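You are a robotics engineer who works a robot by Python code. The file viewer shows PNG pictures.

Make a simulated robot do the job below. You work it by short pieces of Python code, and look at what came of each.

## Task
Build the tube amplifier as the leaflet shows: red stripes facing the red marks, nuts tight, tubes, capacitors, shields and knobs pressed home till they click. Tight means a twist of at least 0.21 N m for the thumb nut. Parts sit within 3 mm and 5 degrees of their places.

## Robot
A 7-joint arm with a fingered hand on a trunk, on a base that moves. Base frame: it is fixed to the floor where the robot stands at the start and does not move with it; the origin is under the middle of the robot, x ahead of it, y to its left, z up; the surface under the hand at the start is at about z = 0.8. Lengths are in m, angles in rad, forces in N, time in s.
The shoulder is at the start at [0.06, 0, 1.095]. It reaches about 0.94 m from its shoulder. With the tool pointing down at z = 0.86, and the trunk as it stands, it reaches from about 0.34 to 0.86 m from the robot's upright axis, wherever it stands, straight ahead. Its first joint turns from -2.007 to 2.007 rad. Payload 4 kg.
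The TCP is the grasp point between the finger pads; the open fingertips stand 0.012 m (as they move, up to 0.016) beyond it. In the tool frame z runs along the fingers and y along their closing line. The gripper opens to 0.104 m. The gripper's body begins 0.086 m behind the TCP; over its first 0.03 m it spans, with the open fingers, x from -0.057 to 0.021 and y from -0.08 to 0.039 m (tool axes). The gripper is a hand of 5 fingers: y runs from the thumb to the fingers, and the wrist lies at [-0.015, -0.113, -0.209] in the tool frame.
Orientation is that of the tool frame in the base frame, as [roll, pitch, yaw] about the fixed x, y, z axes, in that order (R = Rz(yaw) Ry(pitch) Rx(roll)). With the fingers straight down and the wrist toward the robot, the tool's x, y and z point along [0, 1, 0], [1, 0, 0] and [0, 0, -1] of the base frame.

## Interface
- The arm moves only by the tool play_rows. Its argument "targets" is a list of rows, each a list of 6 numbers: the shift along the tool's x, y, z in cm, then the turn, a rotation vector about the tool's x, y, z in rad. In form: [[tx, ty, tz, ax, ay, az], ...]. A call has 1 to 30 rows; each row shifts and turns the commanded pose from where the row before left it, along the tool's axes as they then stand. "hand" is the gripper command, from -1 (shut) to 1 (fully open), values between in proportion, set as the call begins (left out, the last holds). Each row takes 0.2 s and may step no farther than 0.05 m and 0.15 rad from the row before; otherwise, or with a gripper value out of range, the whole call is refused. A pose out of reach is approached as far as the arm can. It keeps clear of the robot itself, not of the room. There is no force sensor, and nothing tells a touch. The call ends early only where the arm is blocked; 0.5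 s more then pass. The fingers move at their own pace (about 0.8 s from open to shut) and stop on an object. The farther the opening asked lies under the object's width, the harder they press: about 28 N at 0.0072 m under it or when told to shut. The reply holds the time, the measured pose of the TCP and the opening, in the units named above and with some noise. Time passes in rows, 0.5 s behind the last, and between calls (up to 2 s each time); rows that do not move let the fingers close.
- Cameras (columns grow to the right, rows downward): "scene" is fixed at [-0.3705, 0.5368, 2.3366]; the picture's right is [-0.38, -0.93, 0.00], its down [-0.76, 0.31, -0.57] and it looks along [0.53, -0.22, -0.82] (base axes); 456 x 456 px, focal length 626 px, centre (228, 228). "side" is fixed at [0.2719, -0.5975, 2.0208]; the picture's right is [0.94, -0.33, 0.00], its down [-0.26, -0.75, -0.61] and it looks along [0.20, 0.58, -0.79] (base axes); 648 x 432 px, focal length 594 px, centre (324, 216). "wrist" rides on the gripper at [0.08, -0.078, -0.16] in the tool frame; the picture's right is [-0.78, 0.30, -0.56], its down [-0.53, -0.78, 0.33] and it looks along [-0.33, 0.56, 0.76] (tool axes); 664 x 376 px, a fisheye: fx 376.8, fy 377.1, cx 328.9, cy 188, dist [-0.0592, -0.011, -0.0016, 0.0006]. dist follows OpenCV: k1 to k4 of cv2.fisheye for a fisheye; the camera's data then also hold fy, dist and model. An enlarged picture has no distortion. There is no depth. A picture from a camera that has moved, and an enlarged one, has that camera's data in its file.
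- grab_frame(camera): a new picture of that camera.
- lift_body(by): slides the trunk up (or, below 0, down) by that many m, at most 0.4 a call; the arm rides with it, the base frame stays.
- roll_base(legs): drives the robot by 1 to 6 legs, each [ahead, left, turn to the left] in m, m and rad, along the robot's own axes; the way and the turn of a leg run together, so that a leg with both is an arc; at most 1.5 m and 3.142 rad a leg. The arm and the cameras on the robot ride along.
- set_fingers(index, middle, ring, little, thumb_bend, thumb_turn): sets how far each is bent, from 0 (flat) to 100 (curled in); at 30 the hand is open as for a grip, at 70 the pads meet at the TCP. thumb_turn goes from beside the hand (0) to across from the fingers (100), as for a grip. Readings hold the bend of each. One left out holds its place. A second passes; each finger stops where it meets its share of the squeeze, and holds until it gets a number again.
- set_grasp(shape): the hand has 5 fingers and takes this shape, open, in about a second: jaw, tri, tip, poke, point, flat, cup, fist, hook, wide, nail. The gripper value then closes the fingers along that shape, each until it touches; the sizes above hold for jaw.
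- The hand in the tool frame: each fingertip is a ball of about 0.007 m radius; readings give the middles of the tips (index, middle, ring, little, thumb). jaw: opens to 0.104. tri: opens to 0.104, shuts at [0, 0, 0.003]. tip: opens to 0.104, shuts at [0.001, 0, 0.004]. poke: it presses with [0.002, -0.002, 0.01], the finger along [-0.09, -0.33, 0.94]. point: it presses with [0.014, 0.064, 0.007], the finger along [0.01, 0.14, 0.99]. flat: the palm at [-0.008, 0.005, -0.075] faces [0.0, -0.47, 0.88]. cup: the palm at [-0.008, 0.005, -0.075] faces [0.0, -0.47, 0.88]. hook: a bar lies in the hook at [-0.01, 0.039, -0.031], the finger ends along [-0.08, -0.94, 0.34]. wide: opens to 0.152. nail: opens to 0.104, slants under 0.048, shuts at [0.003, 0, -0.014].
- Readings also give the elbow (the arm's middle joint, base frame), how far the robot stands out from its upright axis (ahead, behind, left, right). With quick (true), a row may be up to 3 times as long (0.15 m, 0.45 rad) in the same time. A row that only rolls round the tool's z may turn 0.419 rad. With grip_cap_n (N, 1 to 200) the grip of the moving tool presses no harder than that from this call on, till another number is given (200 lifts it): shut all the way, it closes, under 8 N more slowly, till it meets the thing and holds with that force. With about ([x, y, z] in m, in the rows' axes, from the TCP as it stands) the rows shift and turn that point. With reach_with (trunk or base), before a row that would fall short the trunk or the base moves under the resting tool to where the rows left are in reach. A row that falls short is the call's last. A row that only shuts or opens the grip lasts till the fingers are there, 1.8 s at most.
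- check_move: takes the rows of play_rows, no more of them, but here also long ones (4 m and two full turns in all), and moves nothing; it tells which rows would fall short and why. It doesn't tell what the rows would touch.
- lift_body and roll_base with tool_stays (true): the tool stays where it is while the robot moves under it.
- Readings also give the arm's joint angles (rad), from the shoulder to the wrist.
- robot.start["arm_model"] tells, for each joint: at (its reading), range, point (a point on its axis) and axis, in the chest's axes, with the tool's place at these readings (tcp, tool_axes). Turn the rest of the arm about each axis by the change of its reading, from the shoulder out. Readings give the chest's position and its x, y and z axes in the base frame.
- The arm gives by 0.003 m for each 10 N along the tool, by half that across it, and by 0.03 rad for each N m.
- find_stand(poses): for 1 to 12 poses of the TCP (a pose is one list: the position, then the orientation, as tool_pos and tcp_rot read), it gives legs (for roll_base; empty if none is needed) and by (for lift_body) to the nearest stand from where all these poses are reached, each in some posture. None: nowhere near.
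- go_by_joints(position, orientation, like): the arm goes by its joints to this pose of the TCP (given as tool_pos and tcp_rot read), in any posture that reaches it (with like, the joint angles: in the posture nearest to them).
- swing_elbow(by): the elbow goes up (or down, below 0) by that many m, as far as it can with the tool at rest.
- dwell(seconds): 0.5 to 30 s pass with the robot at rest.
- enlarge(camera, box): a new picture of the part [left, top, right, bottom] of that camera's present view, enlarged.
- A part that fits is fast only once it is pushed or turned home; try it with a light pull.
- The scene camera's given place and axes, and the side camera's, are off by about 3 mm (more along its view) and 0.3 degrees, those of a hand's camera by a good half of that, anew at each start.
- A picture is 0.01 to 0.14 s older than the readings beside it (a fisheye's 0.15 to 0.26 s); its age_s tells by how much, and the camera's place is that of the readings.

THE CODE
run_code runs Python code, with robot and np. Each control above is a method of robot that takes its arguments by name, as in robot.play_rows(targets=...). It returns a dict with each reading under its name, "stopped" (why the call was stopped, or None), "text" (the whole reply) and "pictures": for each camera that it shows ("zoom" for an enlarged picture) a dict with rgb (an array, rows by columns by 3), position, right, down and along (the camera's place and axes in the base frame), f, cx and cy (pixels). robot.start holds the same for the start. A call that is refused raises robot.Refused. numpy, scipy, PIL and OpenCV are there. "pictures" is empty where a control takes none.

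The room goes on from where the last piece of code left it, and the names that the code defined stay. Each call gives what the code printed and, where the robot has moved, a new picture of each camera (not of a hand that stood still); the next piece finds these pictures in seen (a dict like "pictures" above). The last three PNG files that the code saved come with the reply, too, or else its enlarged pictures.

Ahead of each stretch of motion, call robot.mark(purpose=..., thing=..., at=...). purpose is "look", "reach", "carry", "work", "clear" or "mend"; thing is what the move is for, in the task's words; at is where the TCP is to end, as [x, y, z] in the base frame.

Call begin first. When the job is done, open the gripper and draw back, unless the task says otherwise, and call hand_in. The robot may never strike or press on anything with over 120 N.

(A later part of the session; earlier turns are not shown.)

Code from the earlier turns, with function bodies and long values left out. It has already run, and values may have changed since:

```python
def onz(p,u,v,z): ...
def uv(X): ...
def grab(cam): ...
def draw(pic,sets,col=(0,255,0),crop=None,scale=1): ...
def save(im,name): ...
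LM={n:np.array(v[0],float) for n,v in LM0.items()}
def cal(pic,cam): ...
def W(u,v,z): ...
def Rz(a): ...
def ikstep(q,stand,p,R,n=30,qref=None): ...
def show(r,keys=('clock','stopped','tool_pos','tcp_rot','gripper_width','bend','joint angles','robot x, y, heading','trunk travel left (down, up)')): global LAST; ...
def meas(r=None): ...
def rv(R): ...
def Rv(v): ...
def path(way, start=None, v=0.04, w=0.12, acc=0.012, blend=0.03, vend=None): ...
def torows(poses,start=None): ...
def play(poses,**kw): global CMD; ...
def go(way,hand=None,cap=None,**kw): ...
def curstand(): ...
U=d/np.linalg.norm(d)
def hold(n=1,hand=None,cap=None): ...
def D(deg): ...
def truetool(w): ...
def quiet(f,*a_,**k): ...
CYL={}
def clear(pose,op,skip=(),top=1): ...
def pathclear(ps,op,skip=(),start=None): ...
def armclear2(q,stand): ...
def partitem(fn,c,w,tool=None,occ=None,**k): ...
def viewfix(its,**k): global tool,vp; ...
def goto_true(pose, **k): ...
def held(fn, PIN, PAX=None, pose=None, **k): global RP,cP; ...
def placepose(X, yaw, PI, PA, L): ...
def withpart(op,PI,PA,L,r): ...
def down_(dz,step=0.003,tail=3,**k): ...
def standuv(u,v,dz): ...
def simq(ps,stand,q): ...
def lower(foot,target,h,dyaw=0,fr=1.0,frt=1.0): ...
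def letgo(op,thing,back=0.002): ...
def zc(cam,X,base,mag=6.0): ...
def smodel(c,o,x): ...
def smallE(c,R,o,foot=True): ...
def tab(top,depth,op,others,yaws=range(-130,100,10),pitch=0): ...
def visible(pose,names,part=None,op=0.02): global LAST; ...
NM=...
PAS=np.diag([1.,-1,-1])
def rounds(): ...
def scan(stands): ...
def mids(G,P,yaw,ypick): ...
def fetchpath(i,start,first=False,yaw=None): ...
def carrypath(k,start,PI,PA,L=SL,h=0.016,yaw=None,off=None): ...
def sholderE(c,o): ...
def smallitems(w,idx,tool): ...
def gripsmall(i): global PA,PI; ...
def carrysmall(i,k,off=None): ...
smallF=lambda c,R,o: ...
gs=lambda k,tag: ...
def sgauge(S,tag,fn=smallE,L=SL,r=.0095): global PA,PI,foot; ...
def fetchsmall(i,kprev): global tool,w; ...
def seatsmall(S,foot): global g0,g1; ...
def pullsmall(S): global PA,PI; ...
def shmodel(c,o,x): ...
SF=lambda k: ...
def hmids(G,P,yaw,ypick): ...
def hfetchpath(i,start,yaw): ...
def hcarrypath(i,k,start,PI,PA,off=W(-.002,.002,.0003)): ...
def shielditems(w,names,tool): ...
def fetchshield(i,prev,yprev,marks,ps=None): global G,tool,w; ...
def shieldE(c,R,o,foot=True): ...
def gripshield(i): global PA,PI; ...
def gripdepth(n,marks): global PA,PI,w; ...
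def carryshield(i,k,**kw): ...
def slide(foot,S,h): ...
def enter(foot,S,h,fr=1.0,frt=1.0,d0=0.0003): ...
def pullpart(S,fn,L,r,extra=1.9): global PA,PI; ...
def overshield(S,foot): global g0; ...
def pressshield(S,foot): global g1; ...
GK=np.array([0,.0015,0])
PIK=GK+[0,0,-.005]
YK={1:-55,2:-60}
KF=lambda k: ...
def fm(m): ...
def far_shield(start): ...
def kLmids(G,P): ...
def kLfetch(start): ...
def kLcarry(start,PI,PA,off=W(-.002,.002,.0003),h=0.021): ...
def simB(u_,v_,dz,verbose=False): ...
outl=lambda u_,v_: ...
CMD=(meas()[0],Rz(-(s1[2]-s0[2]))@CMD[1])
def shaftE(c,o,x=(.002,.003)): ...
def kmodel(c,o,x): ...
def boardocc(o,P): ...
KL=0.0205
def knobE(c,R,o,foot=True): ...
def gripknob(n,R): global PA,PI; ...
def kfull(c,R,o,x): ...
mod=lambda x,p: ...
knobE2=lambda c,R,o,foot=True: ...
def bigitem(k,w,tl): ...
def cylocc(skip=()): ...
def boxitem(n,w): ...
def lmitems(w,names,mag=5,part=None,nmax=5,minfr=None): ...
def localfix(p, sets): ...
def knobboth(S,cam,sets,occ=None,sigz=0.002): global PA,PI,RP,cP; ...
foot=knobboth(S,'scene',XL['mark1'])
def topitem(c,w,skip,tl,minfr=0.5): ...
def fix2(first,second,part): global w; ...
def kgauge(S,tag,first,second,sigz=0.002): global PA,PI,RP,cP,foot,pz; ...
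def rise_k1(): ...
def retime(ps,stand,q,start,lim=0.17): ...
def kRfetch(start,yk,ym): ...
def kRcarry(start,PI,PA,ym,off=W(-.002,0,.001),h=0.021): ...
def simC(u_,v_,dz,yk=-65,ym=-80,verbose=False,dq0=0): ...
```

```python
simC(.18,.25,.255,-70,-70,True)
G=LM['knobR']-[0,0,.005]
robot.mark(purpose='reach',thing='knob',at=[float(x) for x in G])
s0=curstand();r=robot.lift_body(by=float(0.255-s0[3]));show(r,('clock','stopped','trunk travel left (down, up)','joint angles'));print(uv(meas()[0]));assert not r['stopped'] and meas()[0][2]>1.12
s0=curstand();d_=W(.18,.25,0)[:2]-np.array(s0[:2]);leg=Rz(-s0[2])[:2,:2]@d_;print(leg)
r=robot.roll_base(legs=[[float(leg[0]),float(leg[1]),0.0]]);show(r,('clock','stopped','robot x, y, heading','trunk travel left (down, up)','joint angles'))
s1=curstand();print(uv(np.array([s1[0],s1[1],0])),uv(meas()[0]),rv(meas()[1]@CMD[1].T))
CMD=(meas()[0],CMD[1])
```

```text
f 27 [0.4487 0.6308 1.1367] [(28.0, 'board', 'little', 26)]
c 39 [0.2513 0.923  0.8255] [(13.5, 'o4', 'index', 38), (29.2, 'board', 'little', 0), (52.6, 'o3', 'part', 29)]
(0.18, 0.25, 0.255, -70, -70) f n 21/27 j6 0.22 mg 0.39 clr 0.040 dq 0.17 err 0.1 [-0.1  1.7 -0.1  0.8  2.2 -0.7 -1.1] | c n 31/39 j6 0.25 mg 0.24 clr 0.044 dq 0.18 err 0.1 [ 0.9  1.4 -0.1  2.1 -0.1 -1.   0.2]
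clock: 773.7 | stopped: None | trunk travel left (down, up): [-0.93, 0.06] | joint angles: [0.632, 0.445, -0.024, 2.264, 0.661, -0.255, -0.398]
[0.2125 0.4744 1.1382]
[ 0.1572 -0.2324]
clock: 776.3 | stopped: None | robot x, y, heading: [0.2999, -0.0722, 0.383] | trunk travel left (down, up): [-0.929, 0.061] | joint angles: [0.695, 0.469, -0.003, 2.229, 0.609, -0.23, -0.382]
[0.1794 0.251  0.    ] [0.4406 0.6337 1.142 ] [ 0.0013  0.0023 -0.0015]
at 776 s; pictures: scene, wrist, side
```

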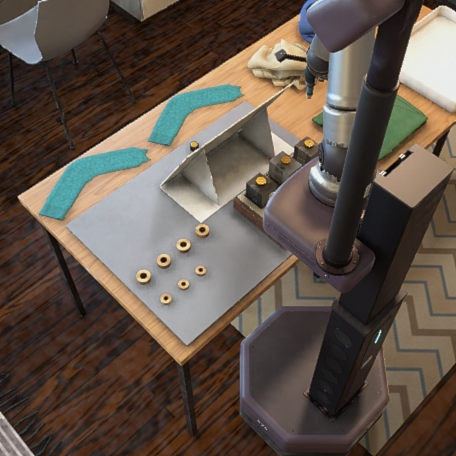

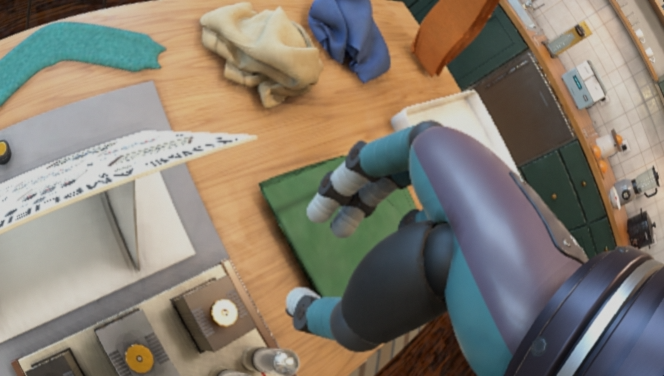

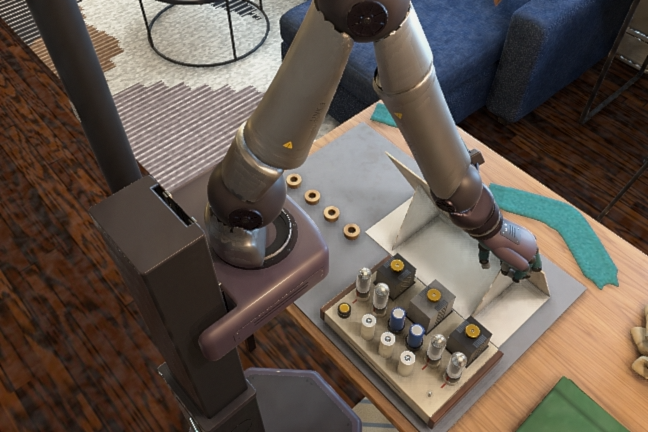

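```python
R=D(-70);G=LM['knobR']-[0,0,.005]-R@GK;Gc=G-W(0,0.002,0.003)
ps=path([(W(0.33,0.75,1.14),R),(W(0.26,0.915,1.115),R),(Gc+W(0,0.008,0.095),R)],v=0.04,w=0.11,acc=0.008,blend=0.06)
qn=np.array(LAST['joint angles']);ps=retime(ps,curstand(),qn,CMD);q,m=simq(ps,curstand(),qn);pc=pathclear(ps,.037);print(len(ps),pc,fm(m),q.round(2))
assert pc[0][0]>25 and m['clr']>0.06 and len(ps)<=30
r=play(ps);qn=np.array(LAST['joint angles']);print('forearm',armclear2(qn,curstand()),uv(np.array(LAST['elbow'])))
ps=path([(Gc+W(0,0.002,0.05),R),(Gc+[0,0,0.027],R,0.02)],v=0.03,acc=0.008,blend=0.02);q,m=simq(ps+[(G,R)],curstand(),qn);print(fm(m),q.round(2),pathclear(ps,.037))
```

```text
23 [(52.7, 'board', 'thumb', 10), (76.0, 'knobR', 'middle', 22)] {'err': 0.09, 'clr': 0.1, 'j6': 0.22, 'dq': 0.17, 'mg': 0.4} [-0.09  1.43 -0.07  1.03  2.23 -0.72 -1.11]
clock: 782.0 | stopped: None | gripper_width: 0.0389 | bend: [56.0, 56.0, 95.0, 96.0, 54.0, 100.0] | joint angles: [-0.033, 1.412, -0.031, 1.073, 2.159, -0.691, -1.094]
  uvz [0.2539 0.9285 0.9163] err mm [ 0.5 -2.6 -1.2] mrad [4.2 5.2 3.7] rows 23
forearm 0.09654492572219354 [0.1666 0.6572 1.4041]
{'err': 0.05, 'clr': 0.04, 'j6': 0.69, 'dq': 0.09, 'mg': 0.7} [-0.07  1.68 -0.04  0.81  2.16 -0.72 -1.06] [(9.9, 'knobR', 'index', 5)]
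at 782 s; pictures: scene, wrist, side
```

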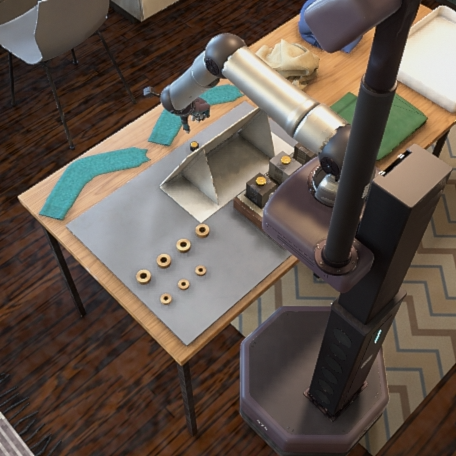

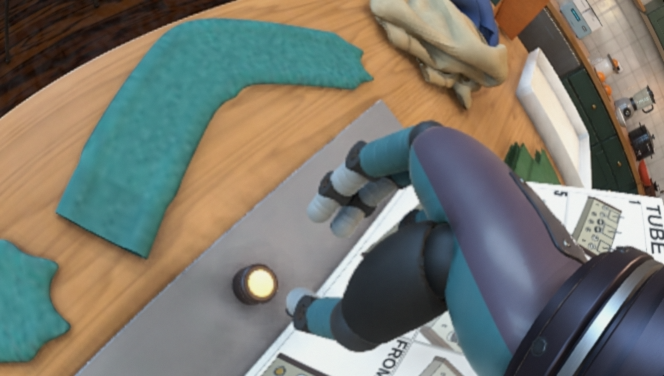

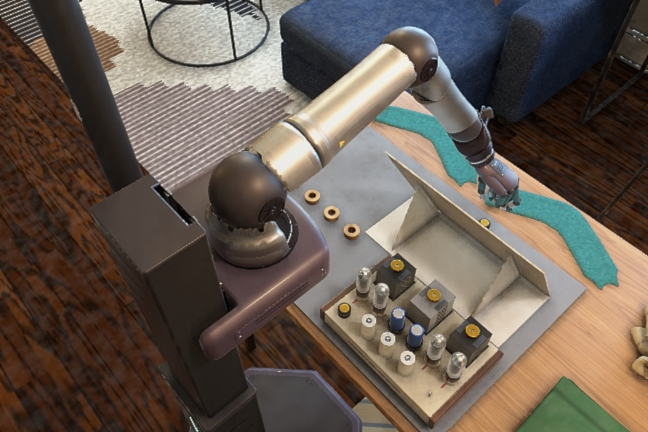

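```python
w=cal(grab('wrist'),'wrist');tool=truetool(w)
viewfix([partitem(knobE2,LM['knobR'],w,tool)]);assert np.linalg.norm(tool[0]-CMD[0])<0.008
T=goto_true((G+[0,0,0.024],R));ps=path([(T[0]+[0,0,0.02],T[1]),(T[0],T[1],0.02)],v=0.03,acc=0.008,blend=0.02);r=play(ps+[ps[-1]]*3)
w=cal(grab('wrist'),'wrist');tool=truetool(w)
viewfix([partitem(knobE2,LM['knobR'],w,tool)]);print((uv(tool[0])-uv(G))*1000,'forearm',armclear2(np.array(LAST['joint angles']),curstand()))
```

```text
view fix mm [-0.7  4.  -0.3] mrad [-11.6  -0.1  -0.2] res 0.2
  tool vs cmd uvz [ 0.2 -0.2 -0.2] mrad [-8.6  3.   4.7]  reading vs cmd [ 2.6 -0.5 -1.2]
clock: 783.8 | stopped: None | gripper_width: 0.0389 | bend: [56.0, 56.0, 95.0, 96.0, 54.0, 100.0] | joint angles: [-0.045, 1.585, -0.056, 0.937, 2.161, -0.663, -1.047]
  uvz [0.2532 0.9215 0.8488] err mm [-0.8 -2.6 -0.9] mrad [-0.3  3.7 -0.5] rows 9
  view fix mm [-0.5  1.3 -0.6] mrad [-5.5  0.7 -0.1] res 0.25
  tool vs cmd uvz [ 1.3 -0.7 -0.7] mrad [-4.8  3.7  0.6]  reading vs cmd [ 2.1 -1.7 -0.9]
[ 1.1376 -0.5519 23.5679] forearm 0.05364345558386603
at 784 s; pictures: scene, wrist, side, v.png
```

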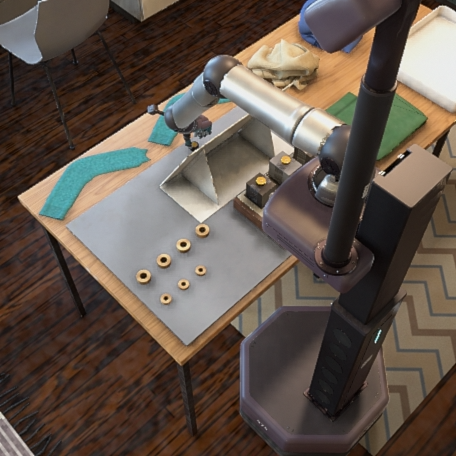

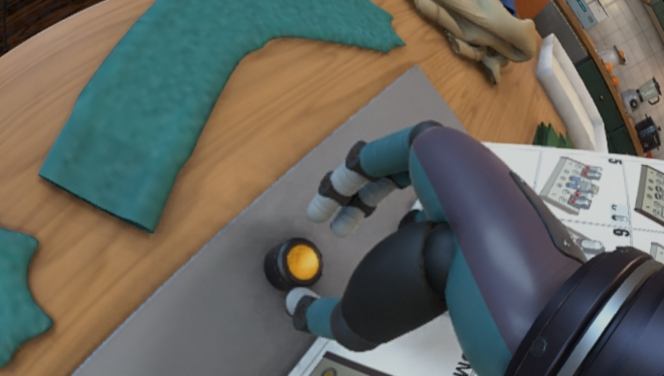

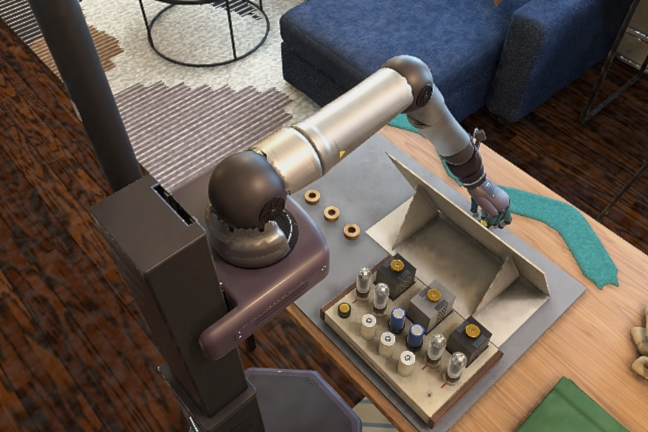

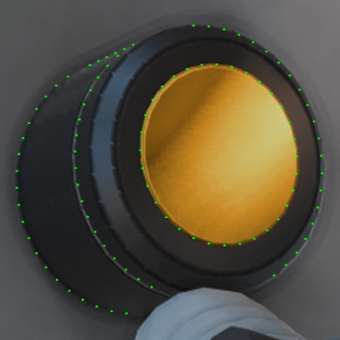

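```python
T=goto_true((G+[0,0,.0005],R));quiet(go,[(T[0]+[0,0,0.016],T[1]),T],v=0.012,acc=0.006,blend=0.005)
r=hold(3,hand=-0.70);print(r['fingertips'],'forearm',armclear2(np.array(LAST['joint angles']),curstand()))
PI,PA=held(knobE2,GK+[0,0,-.0045],sig=(0.002,0.002,0.002,0.04))
CYL.pop('knobR')
P,ps=kRcarry(CMD,PI,PA,-70,off=W(0,-.001,0),h=0.023);qn=np.array(LAST['joint angles']);ps=retime(ps,curstand(),qn,CMD);q,m=simq(ps,curstand(),qn);HP=withpart(.026,PI,PA,KL+.002,.015);print(len(ps),pathclear(ps,HP,('mat','chassis')),fm(m),q.round(2))
q=qn
for i,(p,R_) in enumerate(ps):
    q1,e=ikstep(q,curstand(),p,R_,12);print('  ',i,uv(p).round(3),q1.round(2),round(np.abs(q1-q).max(),2),clear((p,R_),HP,('mat','chassis'))[0]);q=q1
for h in(.023,.0): print(visible((P-[0,0,.023-h],ps[-1][1]),NM,(KF(2)+[0,0,h+KL],KF(2)+[0,0,h],.015),.024))
```

```text
clock: 786.6 | stopped: None | gripper_width: 0.0218 | bend: [62.0, 62.0, 100.0, 100.0, 61.0, 100.0] | joint angles: [-0.042, 1.656, -0.044, 0.857, 2.157, -0.675, -1.051]
  uvz [0.2507 0.9228 0.8255] err mm [-0.6 -1.  -1.2] mrad [ 3.5  4.4 -4.7] rows 3
[[0.0087, 0.0171, 0.0042], [-0.0106, 0.0175, 0.0024], [-0.0253, -0.0061, -0.0636], [-0.0359, -0.0067, -0.0684], [-0.0006, -0.0182, 0.0025]] forearm 0.040208061333073586
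  in tool [-0.19  1.73 -5.71] axis in tool deg [2.12 0.3 ] res 0.31
38 [(13.6, 'o4', 'index', 37), (30.0, 'board', 'little', 0), (54.1, 'o3', 'part', 29)] {'err': 0.07, 'clr': 0.05, 'j6': 0.31, 'dq': 0.16, 'mg': 0.24} [ 0.98  1.34 -0.13  2.17 -0.12 -1.03  0.19]
   0 [0.25  0.924 0.833] [-0.07  1.65 -0.04  0.84  2.16 -0.72 -1.05] 0.04 (32.4, 'board', 'little')
   1 [0.25  0.925 0.847] [-0.07  1.61 -0.04  0.88  2.16 -0.71 -1.05] 0.04 (40.2, 'board', 'little')
   2 [0.25  0.926 0.866] [-0.07  1.56 -0.04  0.93  2.16 -0.72 -1.06] 0.05 (50.5, 'board', 'little')
   3 [0.25  0.928 0.892] [-0.07  1.49 -0.03  0.98  2.16 -0.72 -1.07] 0.07 (64.5, 'board', 'little')
   4 [0.25  0.93  0.925] [-0.07  1.41 -0.03  1.05  2.17 -0.74 -1.09] 0.08 (82.2, 'board', 'little')
   5 [0.252 0.928 0.963] [-0.06  1.31 -0.02  1.13  2.18 -0.75 -1.11] 0.1 (99.4, 'board', 'little')
   6 [0.256 0.922 1.002] [-0.05  1.21 -0.01  1.21  2.18 -0.76 -1.13] 0.1 (113.1, 'board', 'little')
   7 [0.261 0.915 1.04 ] [-0.04  1.11 -0.    1.29  2.19 -0.77 -1.17] 0.1 (125.9, 'board', 'little')
   8 [0.265 0.907 1.077] [-0.02  1.01  0.01  1.35  2.2  -0.79 -1.2 ] 0.1 (137.3, 'board', 'little')
   9 [0.273 0.891 1.104] [-0.01  0.92  0.01  1.43  2.21 -0.79 -1.22] 0.09 (137.0, 'board', 'little')
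   10 [0.284 0.865 1.12 ] [ 0.    0.84 -0.01  1.54  2.19 -0.76 -1.21] 0.11 (123.1, 'board', 'part')
   11 [0.299 0.831 1.125] [ 0.01  0.76 -0.04  1.68  2.15 -0.69 -1.17] 0.13 (95.9, 'board', 'part')
   12 [0.314 0.795 1.128] [ 0.01  0.7  -0.08  1.81  2.09 -0.62 -1.12] 0.13 (66.3, 'board', 'part')
   13 [0.329 0.759 1.131] [ 0.02  0.63 -0.13  1.93  2.03 -0.56 -1.06] 0.12 (43.0, 'board', 'part')
   14 [0.344 0.724 1.129] [ 0.01  0.59 -0.19  2.04  1.93 -0.48 -0.98] 0.11 (32.6, 'board', 'part')
   15 [0.352 0.707 1.125] [ 0.    0.58 -0.23  2.09  1.85 -0.44 -0.92] 0.08 (33.0, 'board', 'part')
   16 [0.36  0.691 1.121] [-0.01  0.58 -0.28  2.14  1.76 -0.39 -0.83] 0.09 (39.2, 'board', 'part')
   17 [0.365 0.68  1.116] [-0.02  0.58 -0.32  2.17  1.66 -0.36 -0.75] 0.09 (42.0, 'board', 'index')
   18 [0.37  0.669 1.112] [-0.03  0.59 -0.35  2.2   1.55 -0.33 -0.64] 0.11 (46.5, 'board', 'index')
   19 [0.375 0.658 1.107] [-0.02  0.6  -0.37  2.23  1.41 -0.31 -0.52] 0.14 (53.0, 'board', 'index')
   20 [0.38  0.648 1.101] [ 0.02  0.61 -0.36  2.25  1.26 -0.32 -0.38] 0.16 (60.5, 'board', 'index')
   21 [0.385 0.637 1.095] [ 0.07  0.62 -0.32  2.27  1.12 -0.34 -0.27] 0.14 (68.2, 'board', 'index')
   22 [0.39  0.627 1.089] [ 0.14  0.62 -0.28  2.3   1.   -0.37 -0.18] 0.12 (75.9, 'board', 'index')
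   23 [0.397 0.611 1.081] [ 0.24  0.64 -0.23  2.33  0.84 -0.42 -0.08] 0.16 (88.6, 'board', 'index')
   24 [0.405 0.595 1.072] [ 0.34  0.66 -0.18  2.35  0.7  -0.47 -0.  ] 0.13 (101.1, 'board', 'index')
   25 [0.412 0.579 1.063] [ 0.43  0.69 -0.15  2.38  0.58 -0.53  0.05] 0.12 (90.4, 'o3', 'part')
   26 [0.42  0.563 1.055] [ 0.51  0.72 -0.13  2.4   0.48 -0.58  0.1 ] 0.11 (77.2, 'o3', 'part')
   27 [0.427 0.547 1.046] [ 0.59  0.76 -0.11  2.41  0.37 -0.63  0.13] 0.1 (66.1, 'o3', 'part')
   28 [0.435 0.531 1.037] [ 0.66  0.8  -0.11  2.42  0.28 -0.68  0.16] 0.1 (58.0, 'o3', 'part')
   29 [0.447 0.505 1.02 ] [ 0.78  0.88 -0.12  2.42  0.12 -0.77  0.19] 0.16 (47.3, 'o4', 'part')
   30 [0.455 0.486 1.   ] [ 0.88  0.97 -0.14  2.4  -0.02 -0.86  0.2 ] 0.14 (37.5, 'o4', 'index')
   31 [0.46  0.472 0.978] [ 0.96  1.06 -0.15  2.36 -0.14 -0.94  0.21] 0.12 (31.4, 'o4', 'index')
   32 [0.463 0.467 0.961] [ 0.99  1.13 -0.16  2.33 -0.18 -0.98  0.21] 0.07 (28.6, 'o4', 'index')
   33 [0.463 0.468 0.944] [ 0.99  1.19 -0.15  2.29 -0.17 -1.    0.2 ] 0.06 (22.7, 'o4', 'index')
   34 [0.463 0.472 0.927] [ 0.98  1.25 -0.14  2.25 -0.15 -1.01  0.2 ] 0.06 (17.4, 'o4', 'index')
   35 [0.463 0.474 0.915] [ 0.98  1.29 -0.13  2.22 -0.13 -1.02  0.2 ] 0.04 (14.5, 'o4', 'index')
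   36 [0.463 0.475 0.903] [ 0.98  1.32 -0.13  2.19 -0.13 -1.03  0.19] 0.04 (13.9, 'o4', 'index')
   37 [0.463 0.475 0.897] [ 0.98  1.34 -0.13  2.17 -0.12 -1.03  0.19] 0.02 (13.6, 'o4', 'index')
{'cap1': 0.38, 'cap2': 1.0, 'N3': 0.79, 'mark3': 1.0, 'mark4': 1.0}
{'cap2': 1.0, 'N3': 0.22, 'mark3': 1.0, 'mark4': 1.0}
at 787 s; pictures: scene, wrist, side, t.png
```

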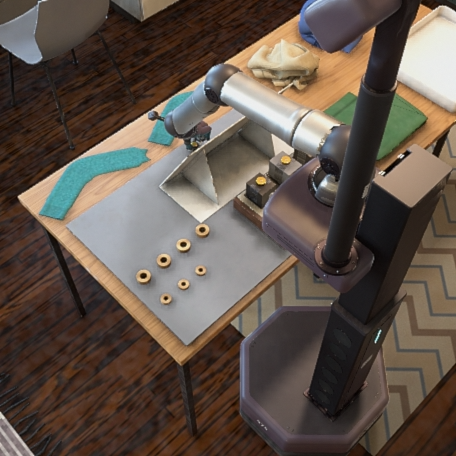

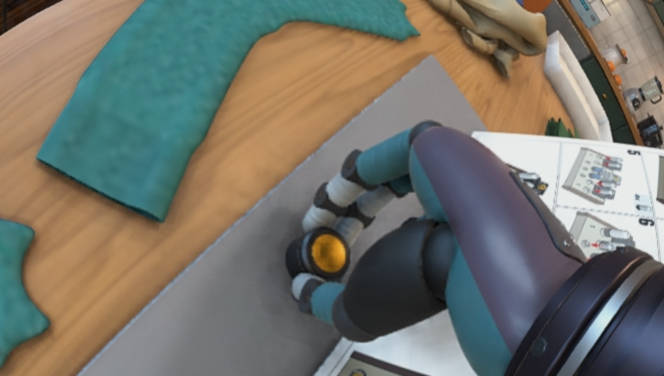

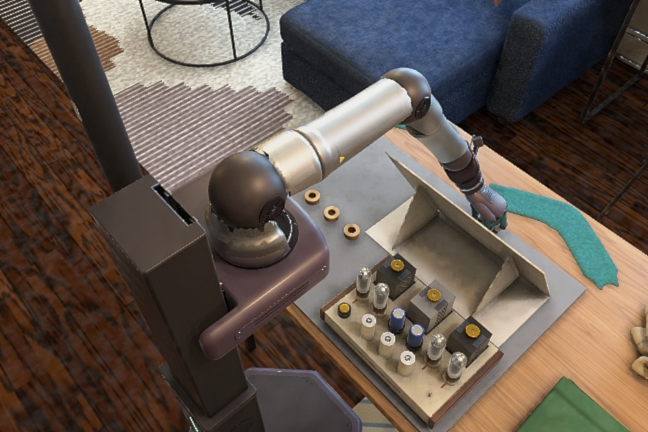

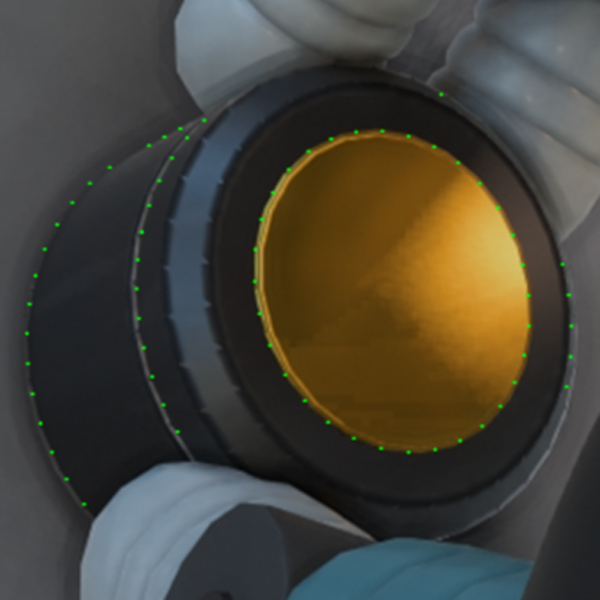

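```python
P,Rp=placepose(KF(2)+[0,0,.023],YK[2],PI,PA,KL);P=P-W(0,-.001,0);p,R=CMD
C_=[(p+W(0,0.002,0.03),R,0.022),(p+W(0,0.008,0.12),R),(W(0.27,0.89,1.115),R),(W(0.35,0.71,1.135),D(-70)),(W(0.45,0.50,1.02),D(-65),0.034),(P+W(0,-0.012,0.07),Rp,0.032),(P+W(-0.001,-0.002,0.025),Rp,0.022),(P,Rp,0.015)]
ps=path(C_,v=0.047,w=0.11,acc=0.011,blend=0.06);ps=retime(ps,curstand(),qn,CMD,0.26);q,m=simq(ps,curstand(),qn);print(len(ps),pathclear(ps,HP,('mat','chassis')),fm(m),q.round(2))
pc_=ps[1::2]+[ps[-1],(P-[0,0,.028],Rp)]
print(robot.check_move(targets=torows(pc_))['text'])
# the chest's outline in the side picture
p=cal(grab('side'),'side');save(draw(p,[np.array([W(.367,.418,1.085),W(.357,.505,1.035)]),np.array(LAST['chest position'])[None]],scale=2),'z.png');print(uv(np.array(LAST['chest position'])))
```

```text
29 [(13.6, 'o4', 'index', 28), (30.5, 'board', 'little', 0), (54.6, 'o3', 'part', 21)] {'err': 0.08, 'clr': 0.05, 'j6': 0.3, 'dq': 0.25, 'mg': 0.23} [ 0.97  1.35 -0.14  2.17 -0.12 -1.04  0.2 ]
every row is in reach
fingertips at the last pose, as now bent (base frame): [[0.633, -0.256, 0.863], [0.622, -0.272, 0.863], [0.592, -0.271, 0.929], [0.585, -0.279, 0.934], [0.6, -0.242, 0.863]]
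[0.1598 0.2562 1.3486]
at 787 s; pictures: scene, wrist, side, z.png
```

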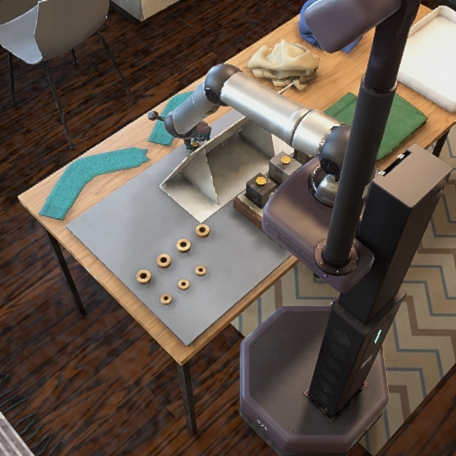

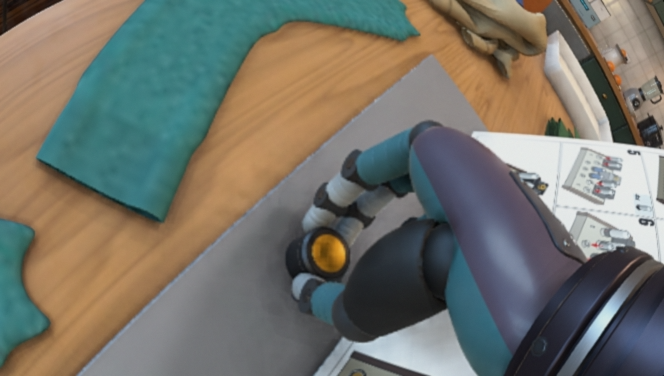

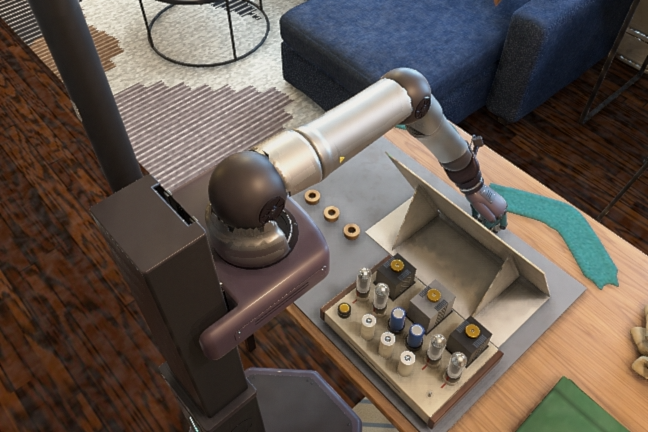

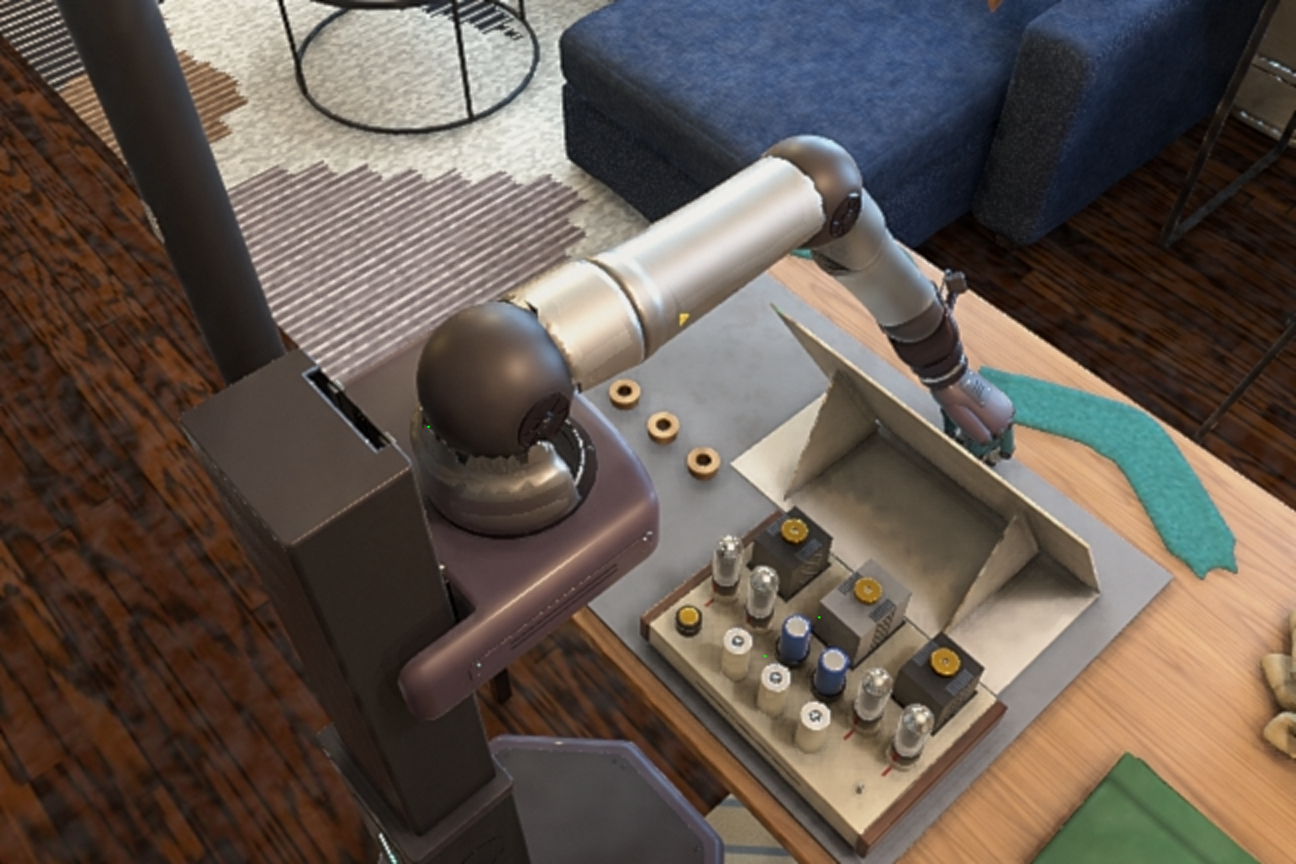

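```python
print(uv(onz(p,327,262,1.2)))
robot.mark(purpose='carry',thing='knob',at=[float(x) for x in P-[0,0,.023]]);r=play(ps+[ps[-1]])
r=robot.dwell(seconds=0.5);show(r,('clock','joint angles'))
S=KF(2);K2=(['mark3','mark4','cap2','T2s'],['cap1','N3','TPs'])
g=kgauge(S,'hover',*K2)
```

```text
[0.2569 0.3866 1.2   ]
clock: 793.5 | stopped: None | gripper_width: 0.0208 | bend: [63.0, 62.0, 100.0, 100.0, 61.0, 100.0] | joint angles: [1.011, 1.349, -0.145, 2.131, -0.173, -0.993, 0.215]
  uvz [0.4647 0.4744 0.8945] err mm [-0.4 -1.5 -2.4] mrad [ 1.4 -2.9 -1. ] rows 30
clock: 794.0 | joint angles: [1.011, 1.353, -0.143, 2.129, -0.171, -0.991, 0.215]
  view fix mm [ 0.1  0.1 -0.2] mrad [-0.7  0.2  0.1] res 0.34
  tool vs cmd uvz [ 1.4 -1.7 -3.4] mrad [ 2.8 -6.2 -3.9]  reading vs cmd [ 1.7 -0.1 -3. ]
hover give -3.41 onaxis 20.64 side -0.59 cmd 37.79 foot [ 0.41 -0.6  19.93] tilt [-0.4 -0.3] in tool [ 0.4  0.7 -6. ]
at 794 s; pictures: scene, wrist, side, v.png, t.png
```

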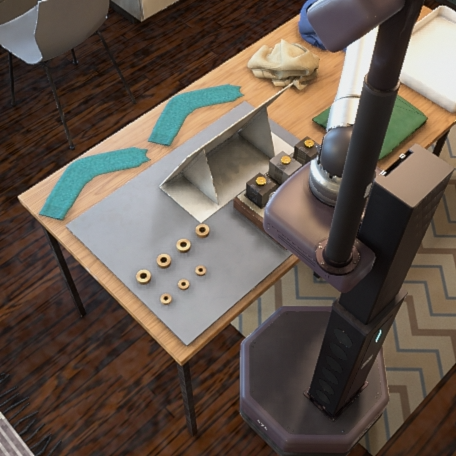

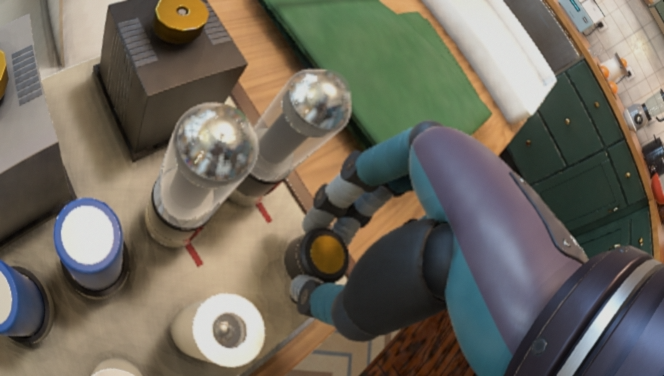

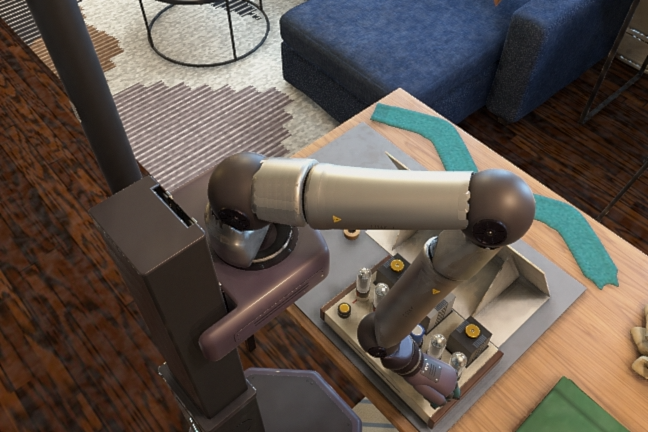

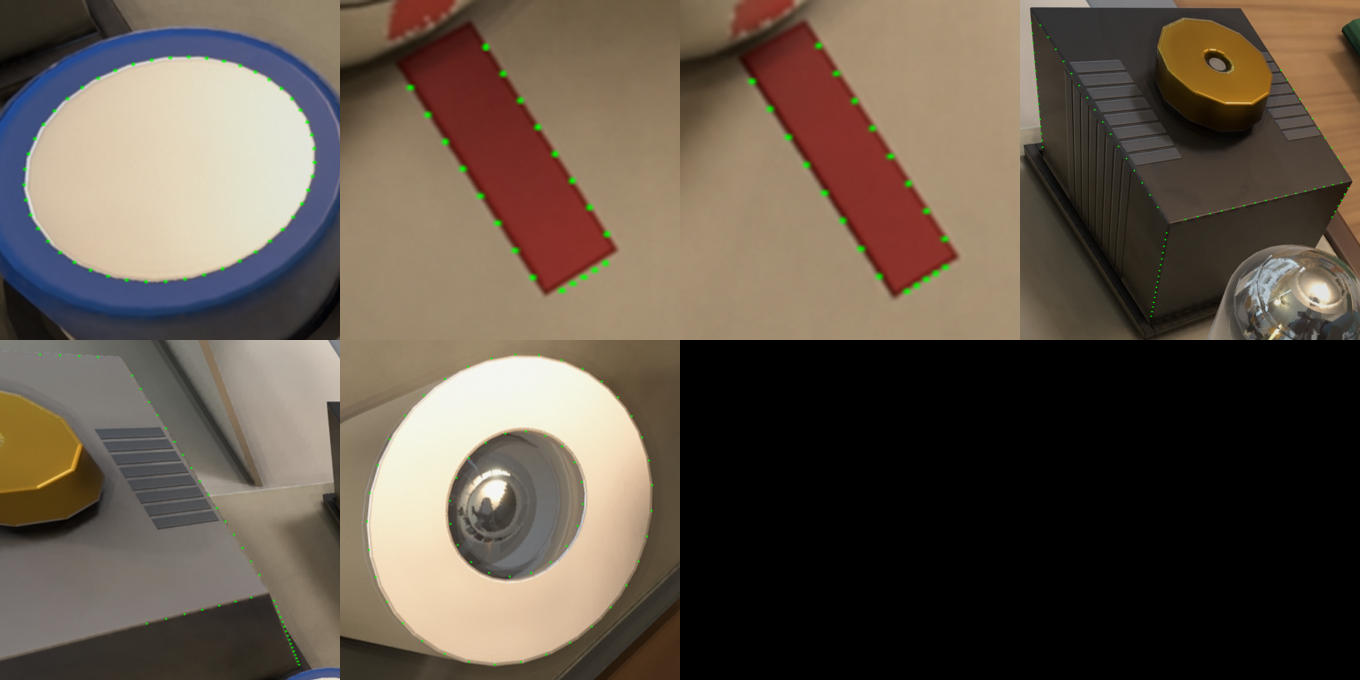

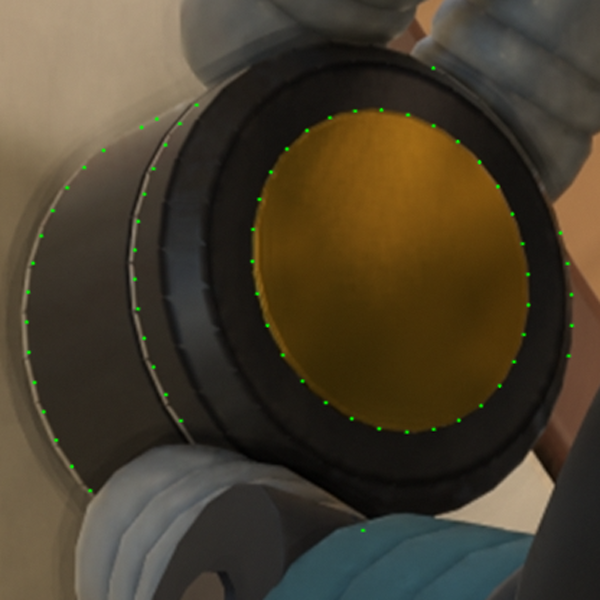

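```python
g0=g['give']
enter(foot-U*0.0003,S,0.0105,frt=0.5,d0=0.001)
g=kgauge(S,'on',*K2)
```

```text
view fix mm [-0.1  0.1 -0.4] mrad [-0.6 -1.7  0.3] res 0.36
  tool vs cmd uvz [ 1.  -1.4 -3.2] mrad [ 2.  -2.7 -3.9]  reading vs cmd [ 2.1 -0.5 -3. ]
on give -3.18 onaxis 10.54 side 0.10 cmd 28.37 foot [-0.09  0.04 10.86] tilt [-0.4  0.5] in tool [ 0.5  0.7 -6.2]
at 796 s; pictures: scene, wrist, side, v.png, t.png
```

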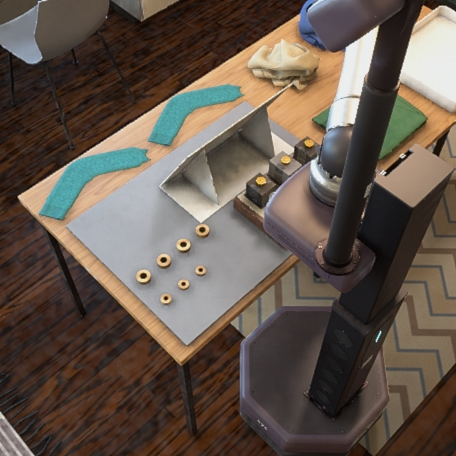

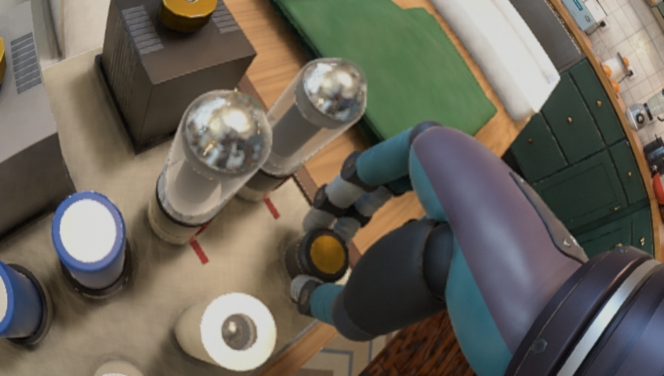

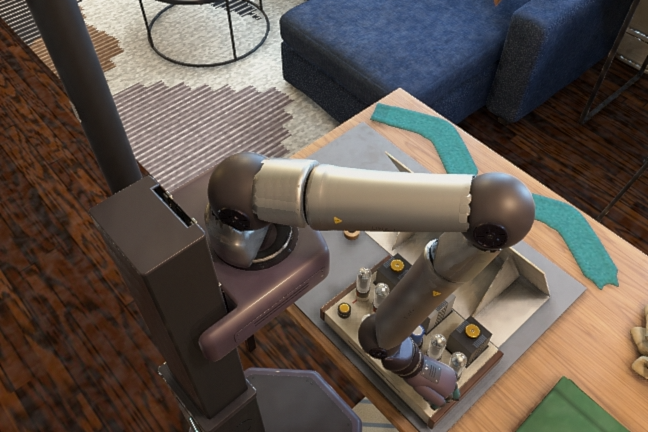

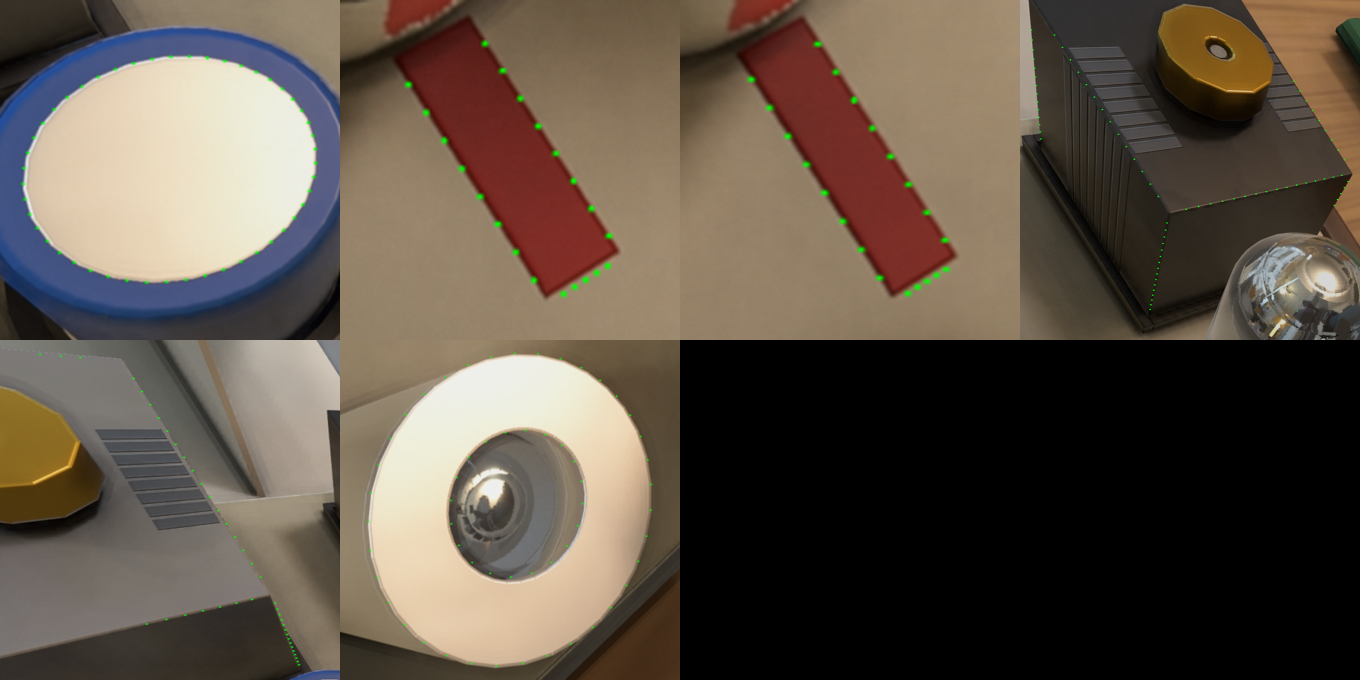

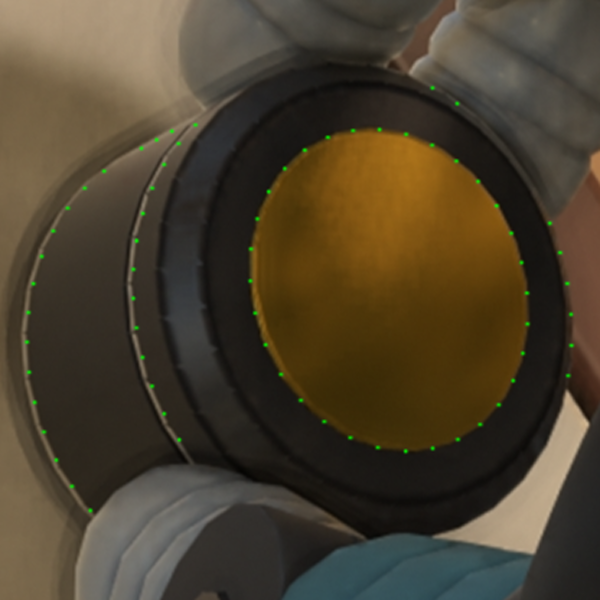

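```python
g0=g['give']
robot.mark(purpose='work',thing='knob',at=[float(x) for x in CMD[0]-[0,0,foot[2]-S[2]]])
lower(foot,S,-0.0045,fr=0.5,frt=0.5);g1=kgauge(S,'press',*K2);print('force',(g1['give']-g0)/.3,LAST['fingertips'])
```

```text
view fix mm [ 0.1  0.  -0.1] mrad [-0.4  0.5  0.1] res 0.37
  tool vs cmd uvz [ 1.2 -1.4  0.2] mrad [ 0.3 -5.1 -3.8]  reading vs cmd [ 1.7 -0.9  1.5]
press give 0.18 onaxis 0.86 side -0.08 cmd 13.00 foot [ 0.26 -0.07  0.57] tilt [-0.4 -0.3] in tool [ 0.3  0.5 -7.9]
force 11.190735821601239 [[0.0084, 0.0164, 0.0033], [-0.0079, 0.0176, 0.0039], [-0.0246, -0.0044, -0.0659], [-0.0367, -0.0048, -0.0714], [0.0007, -0.0186, 0.0029]]
at 798 s; pictures: scene, wrist, side, v.png, t.png
```

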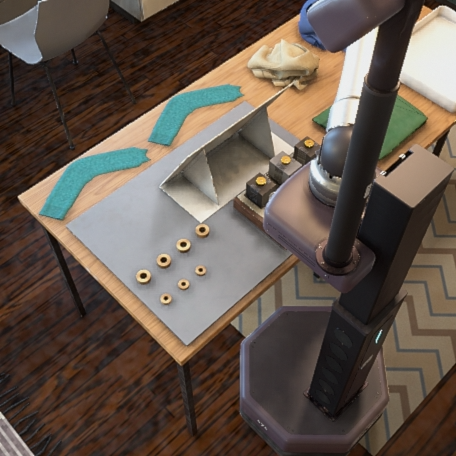

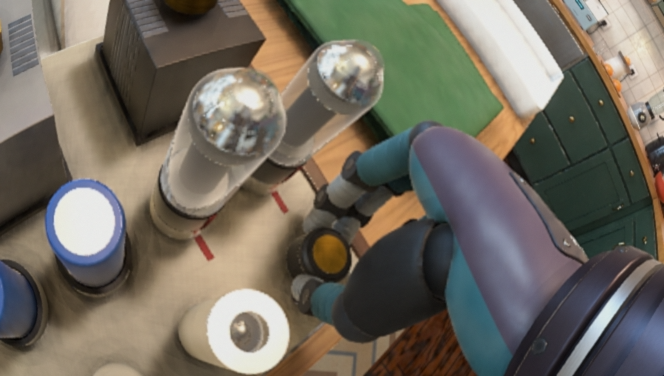

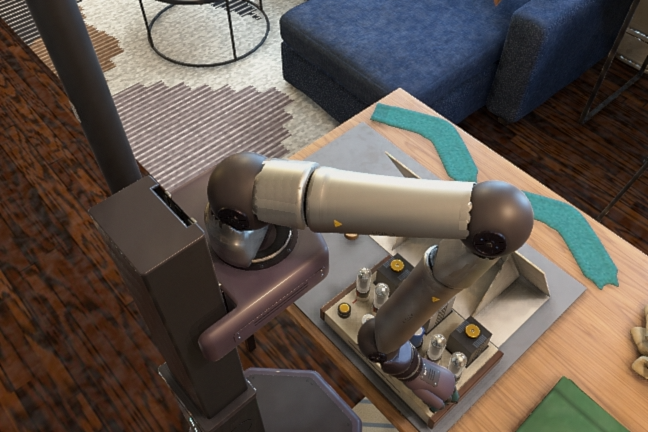

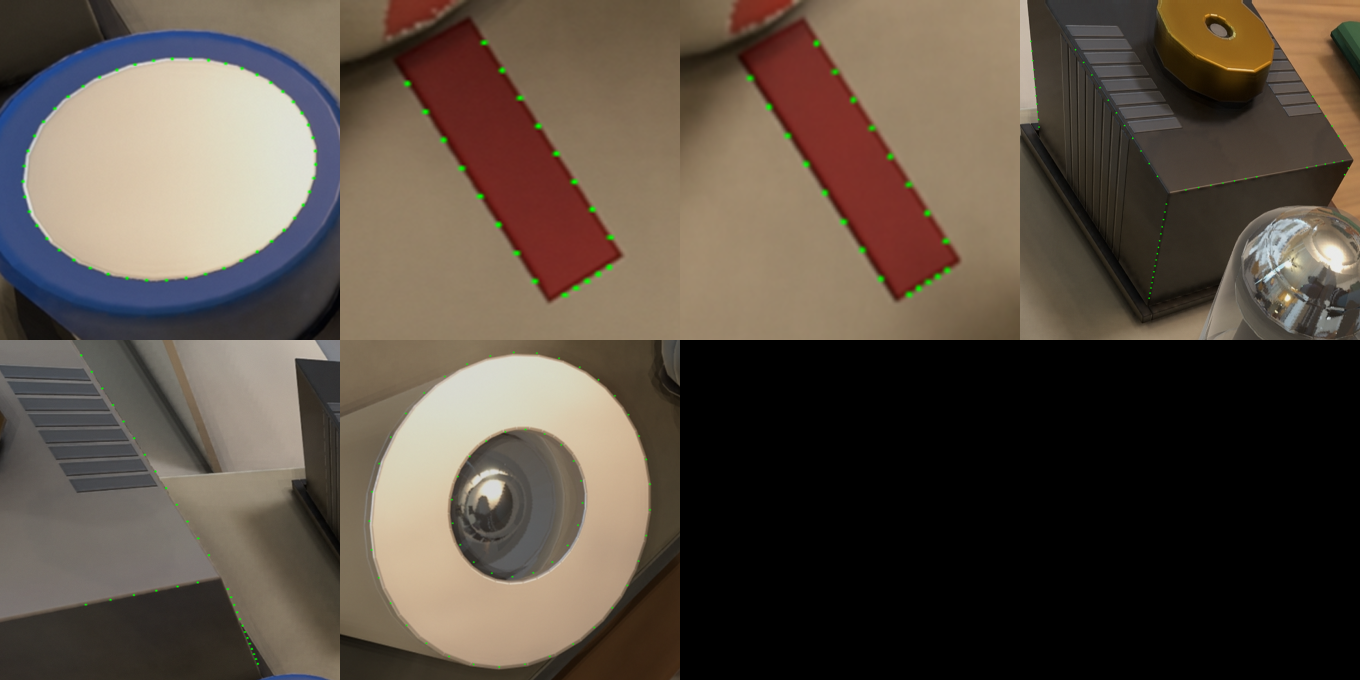

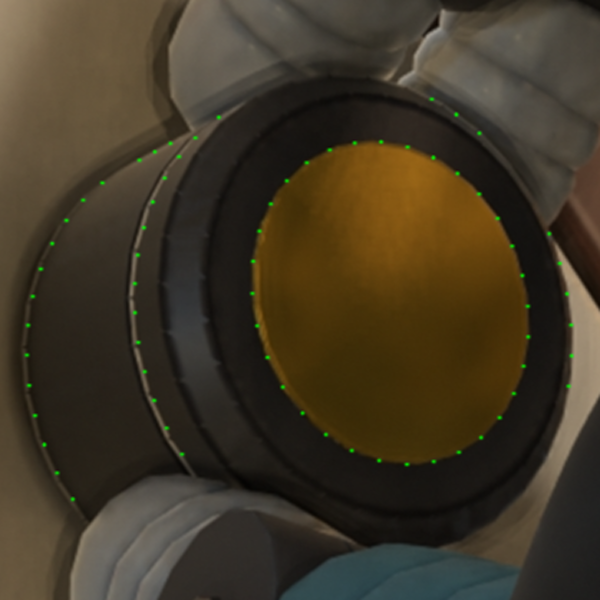

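```python
down_(-0.0069,step=0.0035);PI=PI+[0,0,.0013]
g2=kgauge(S,'pull',*K2);print('pull N',(g0-g2['give'])/.3)
```

```text
view fix mm [ 0.1  0.  -0. ] mrad [-0.3  0.8  0.2] res 0.3
  tool vs cmd uvz [ 0.7 -1.6 -4.9] mrad [ 2.3 -0.2 -2.4]  reading vs cmd [ 0.4 -0.3 -4.7]
pull give -4.92 onaxis 0.99 side -0.17 cmd 19.90 foot [ 0.22 -0.18  0.69] tilt [-0.3 -0.1] in tool [ 0.   1.  -6.2]
pull N 5.790973046655805
at 799 s; pictures: scene, wrist, side, v.png, t.png
```

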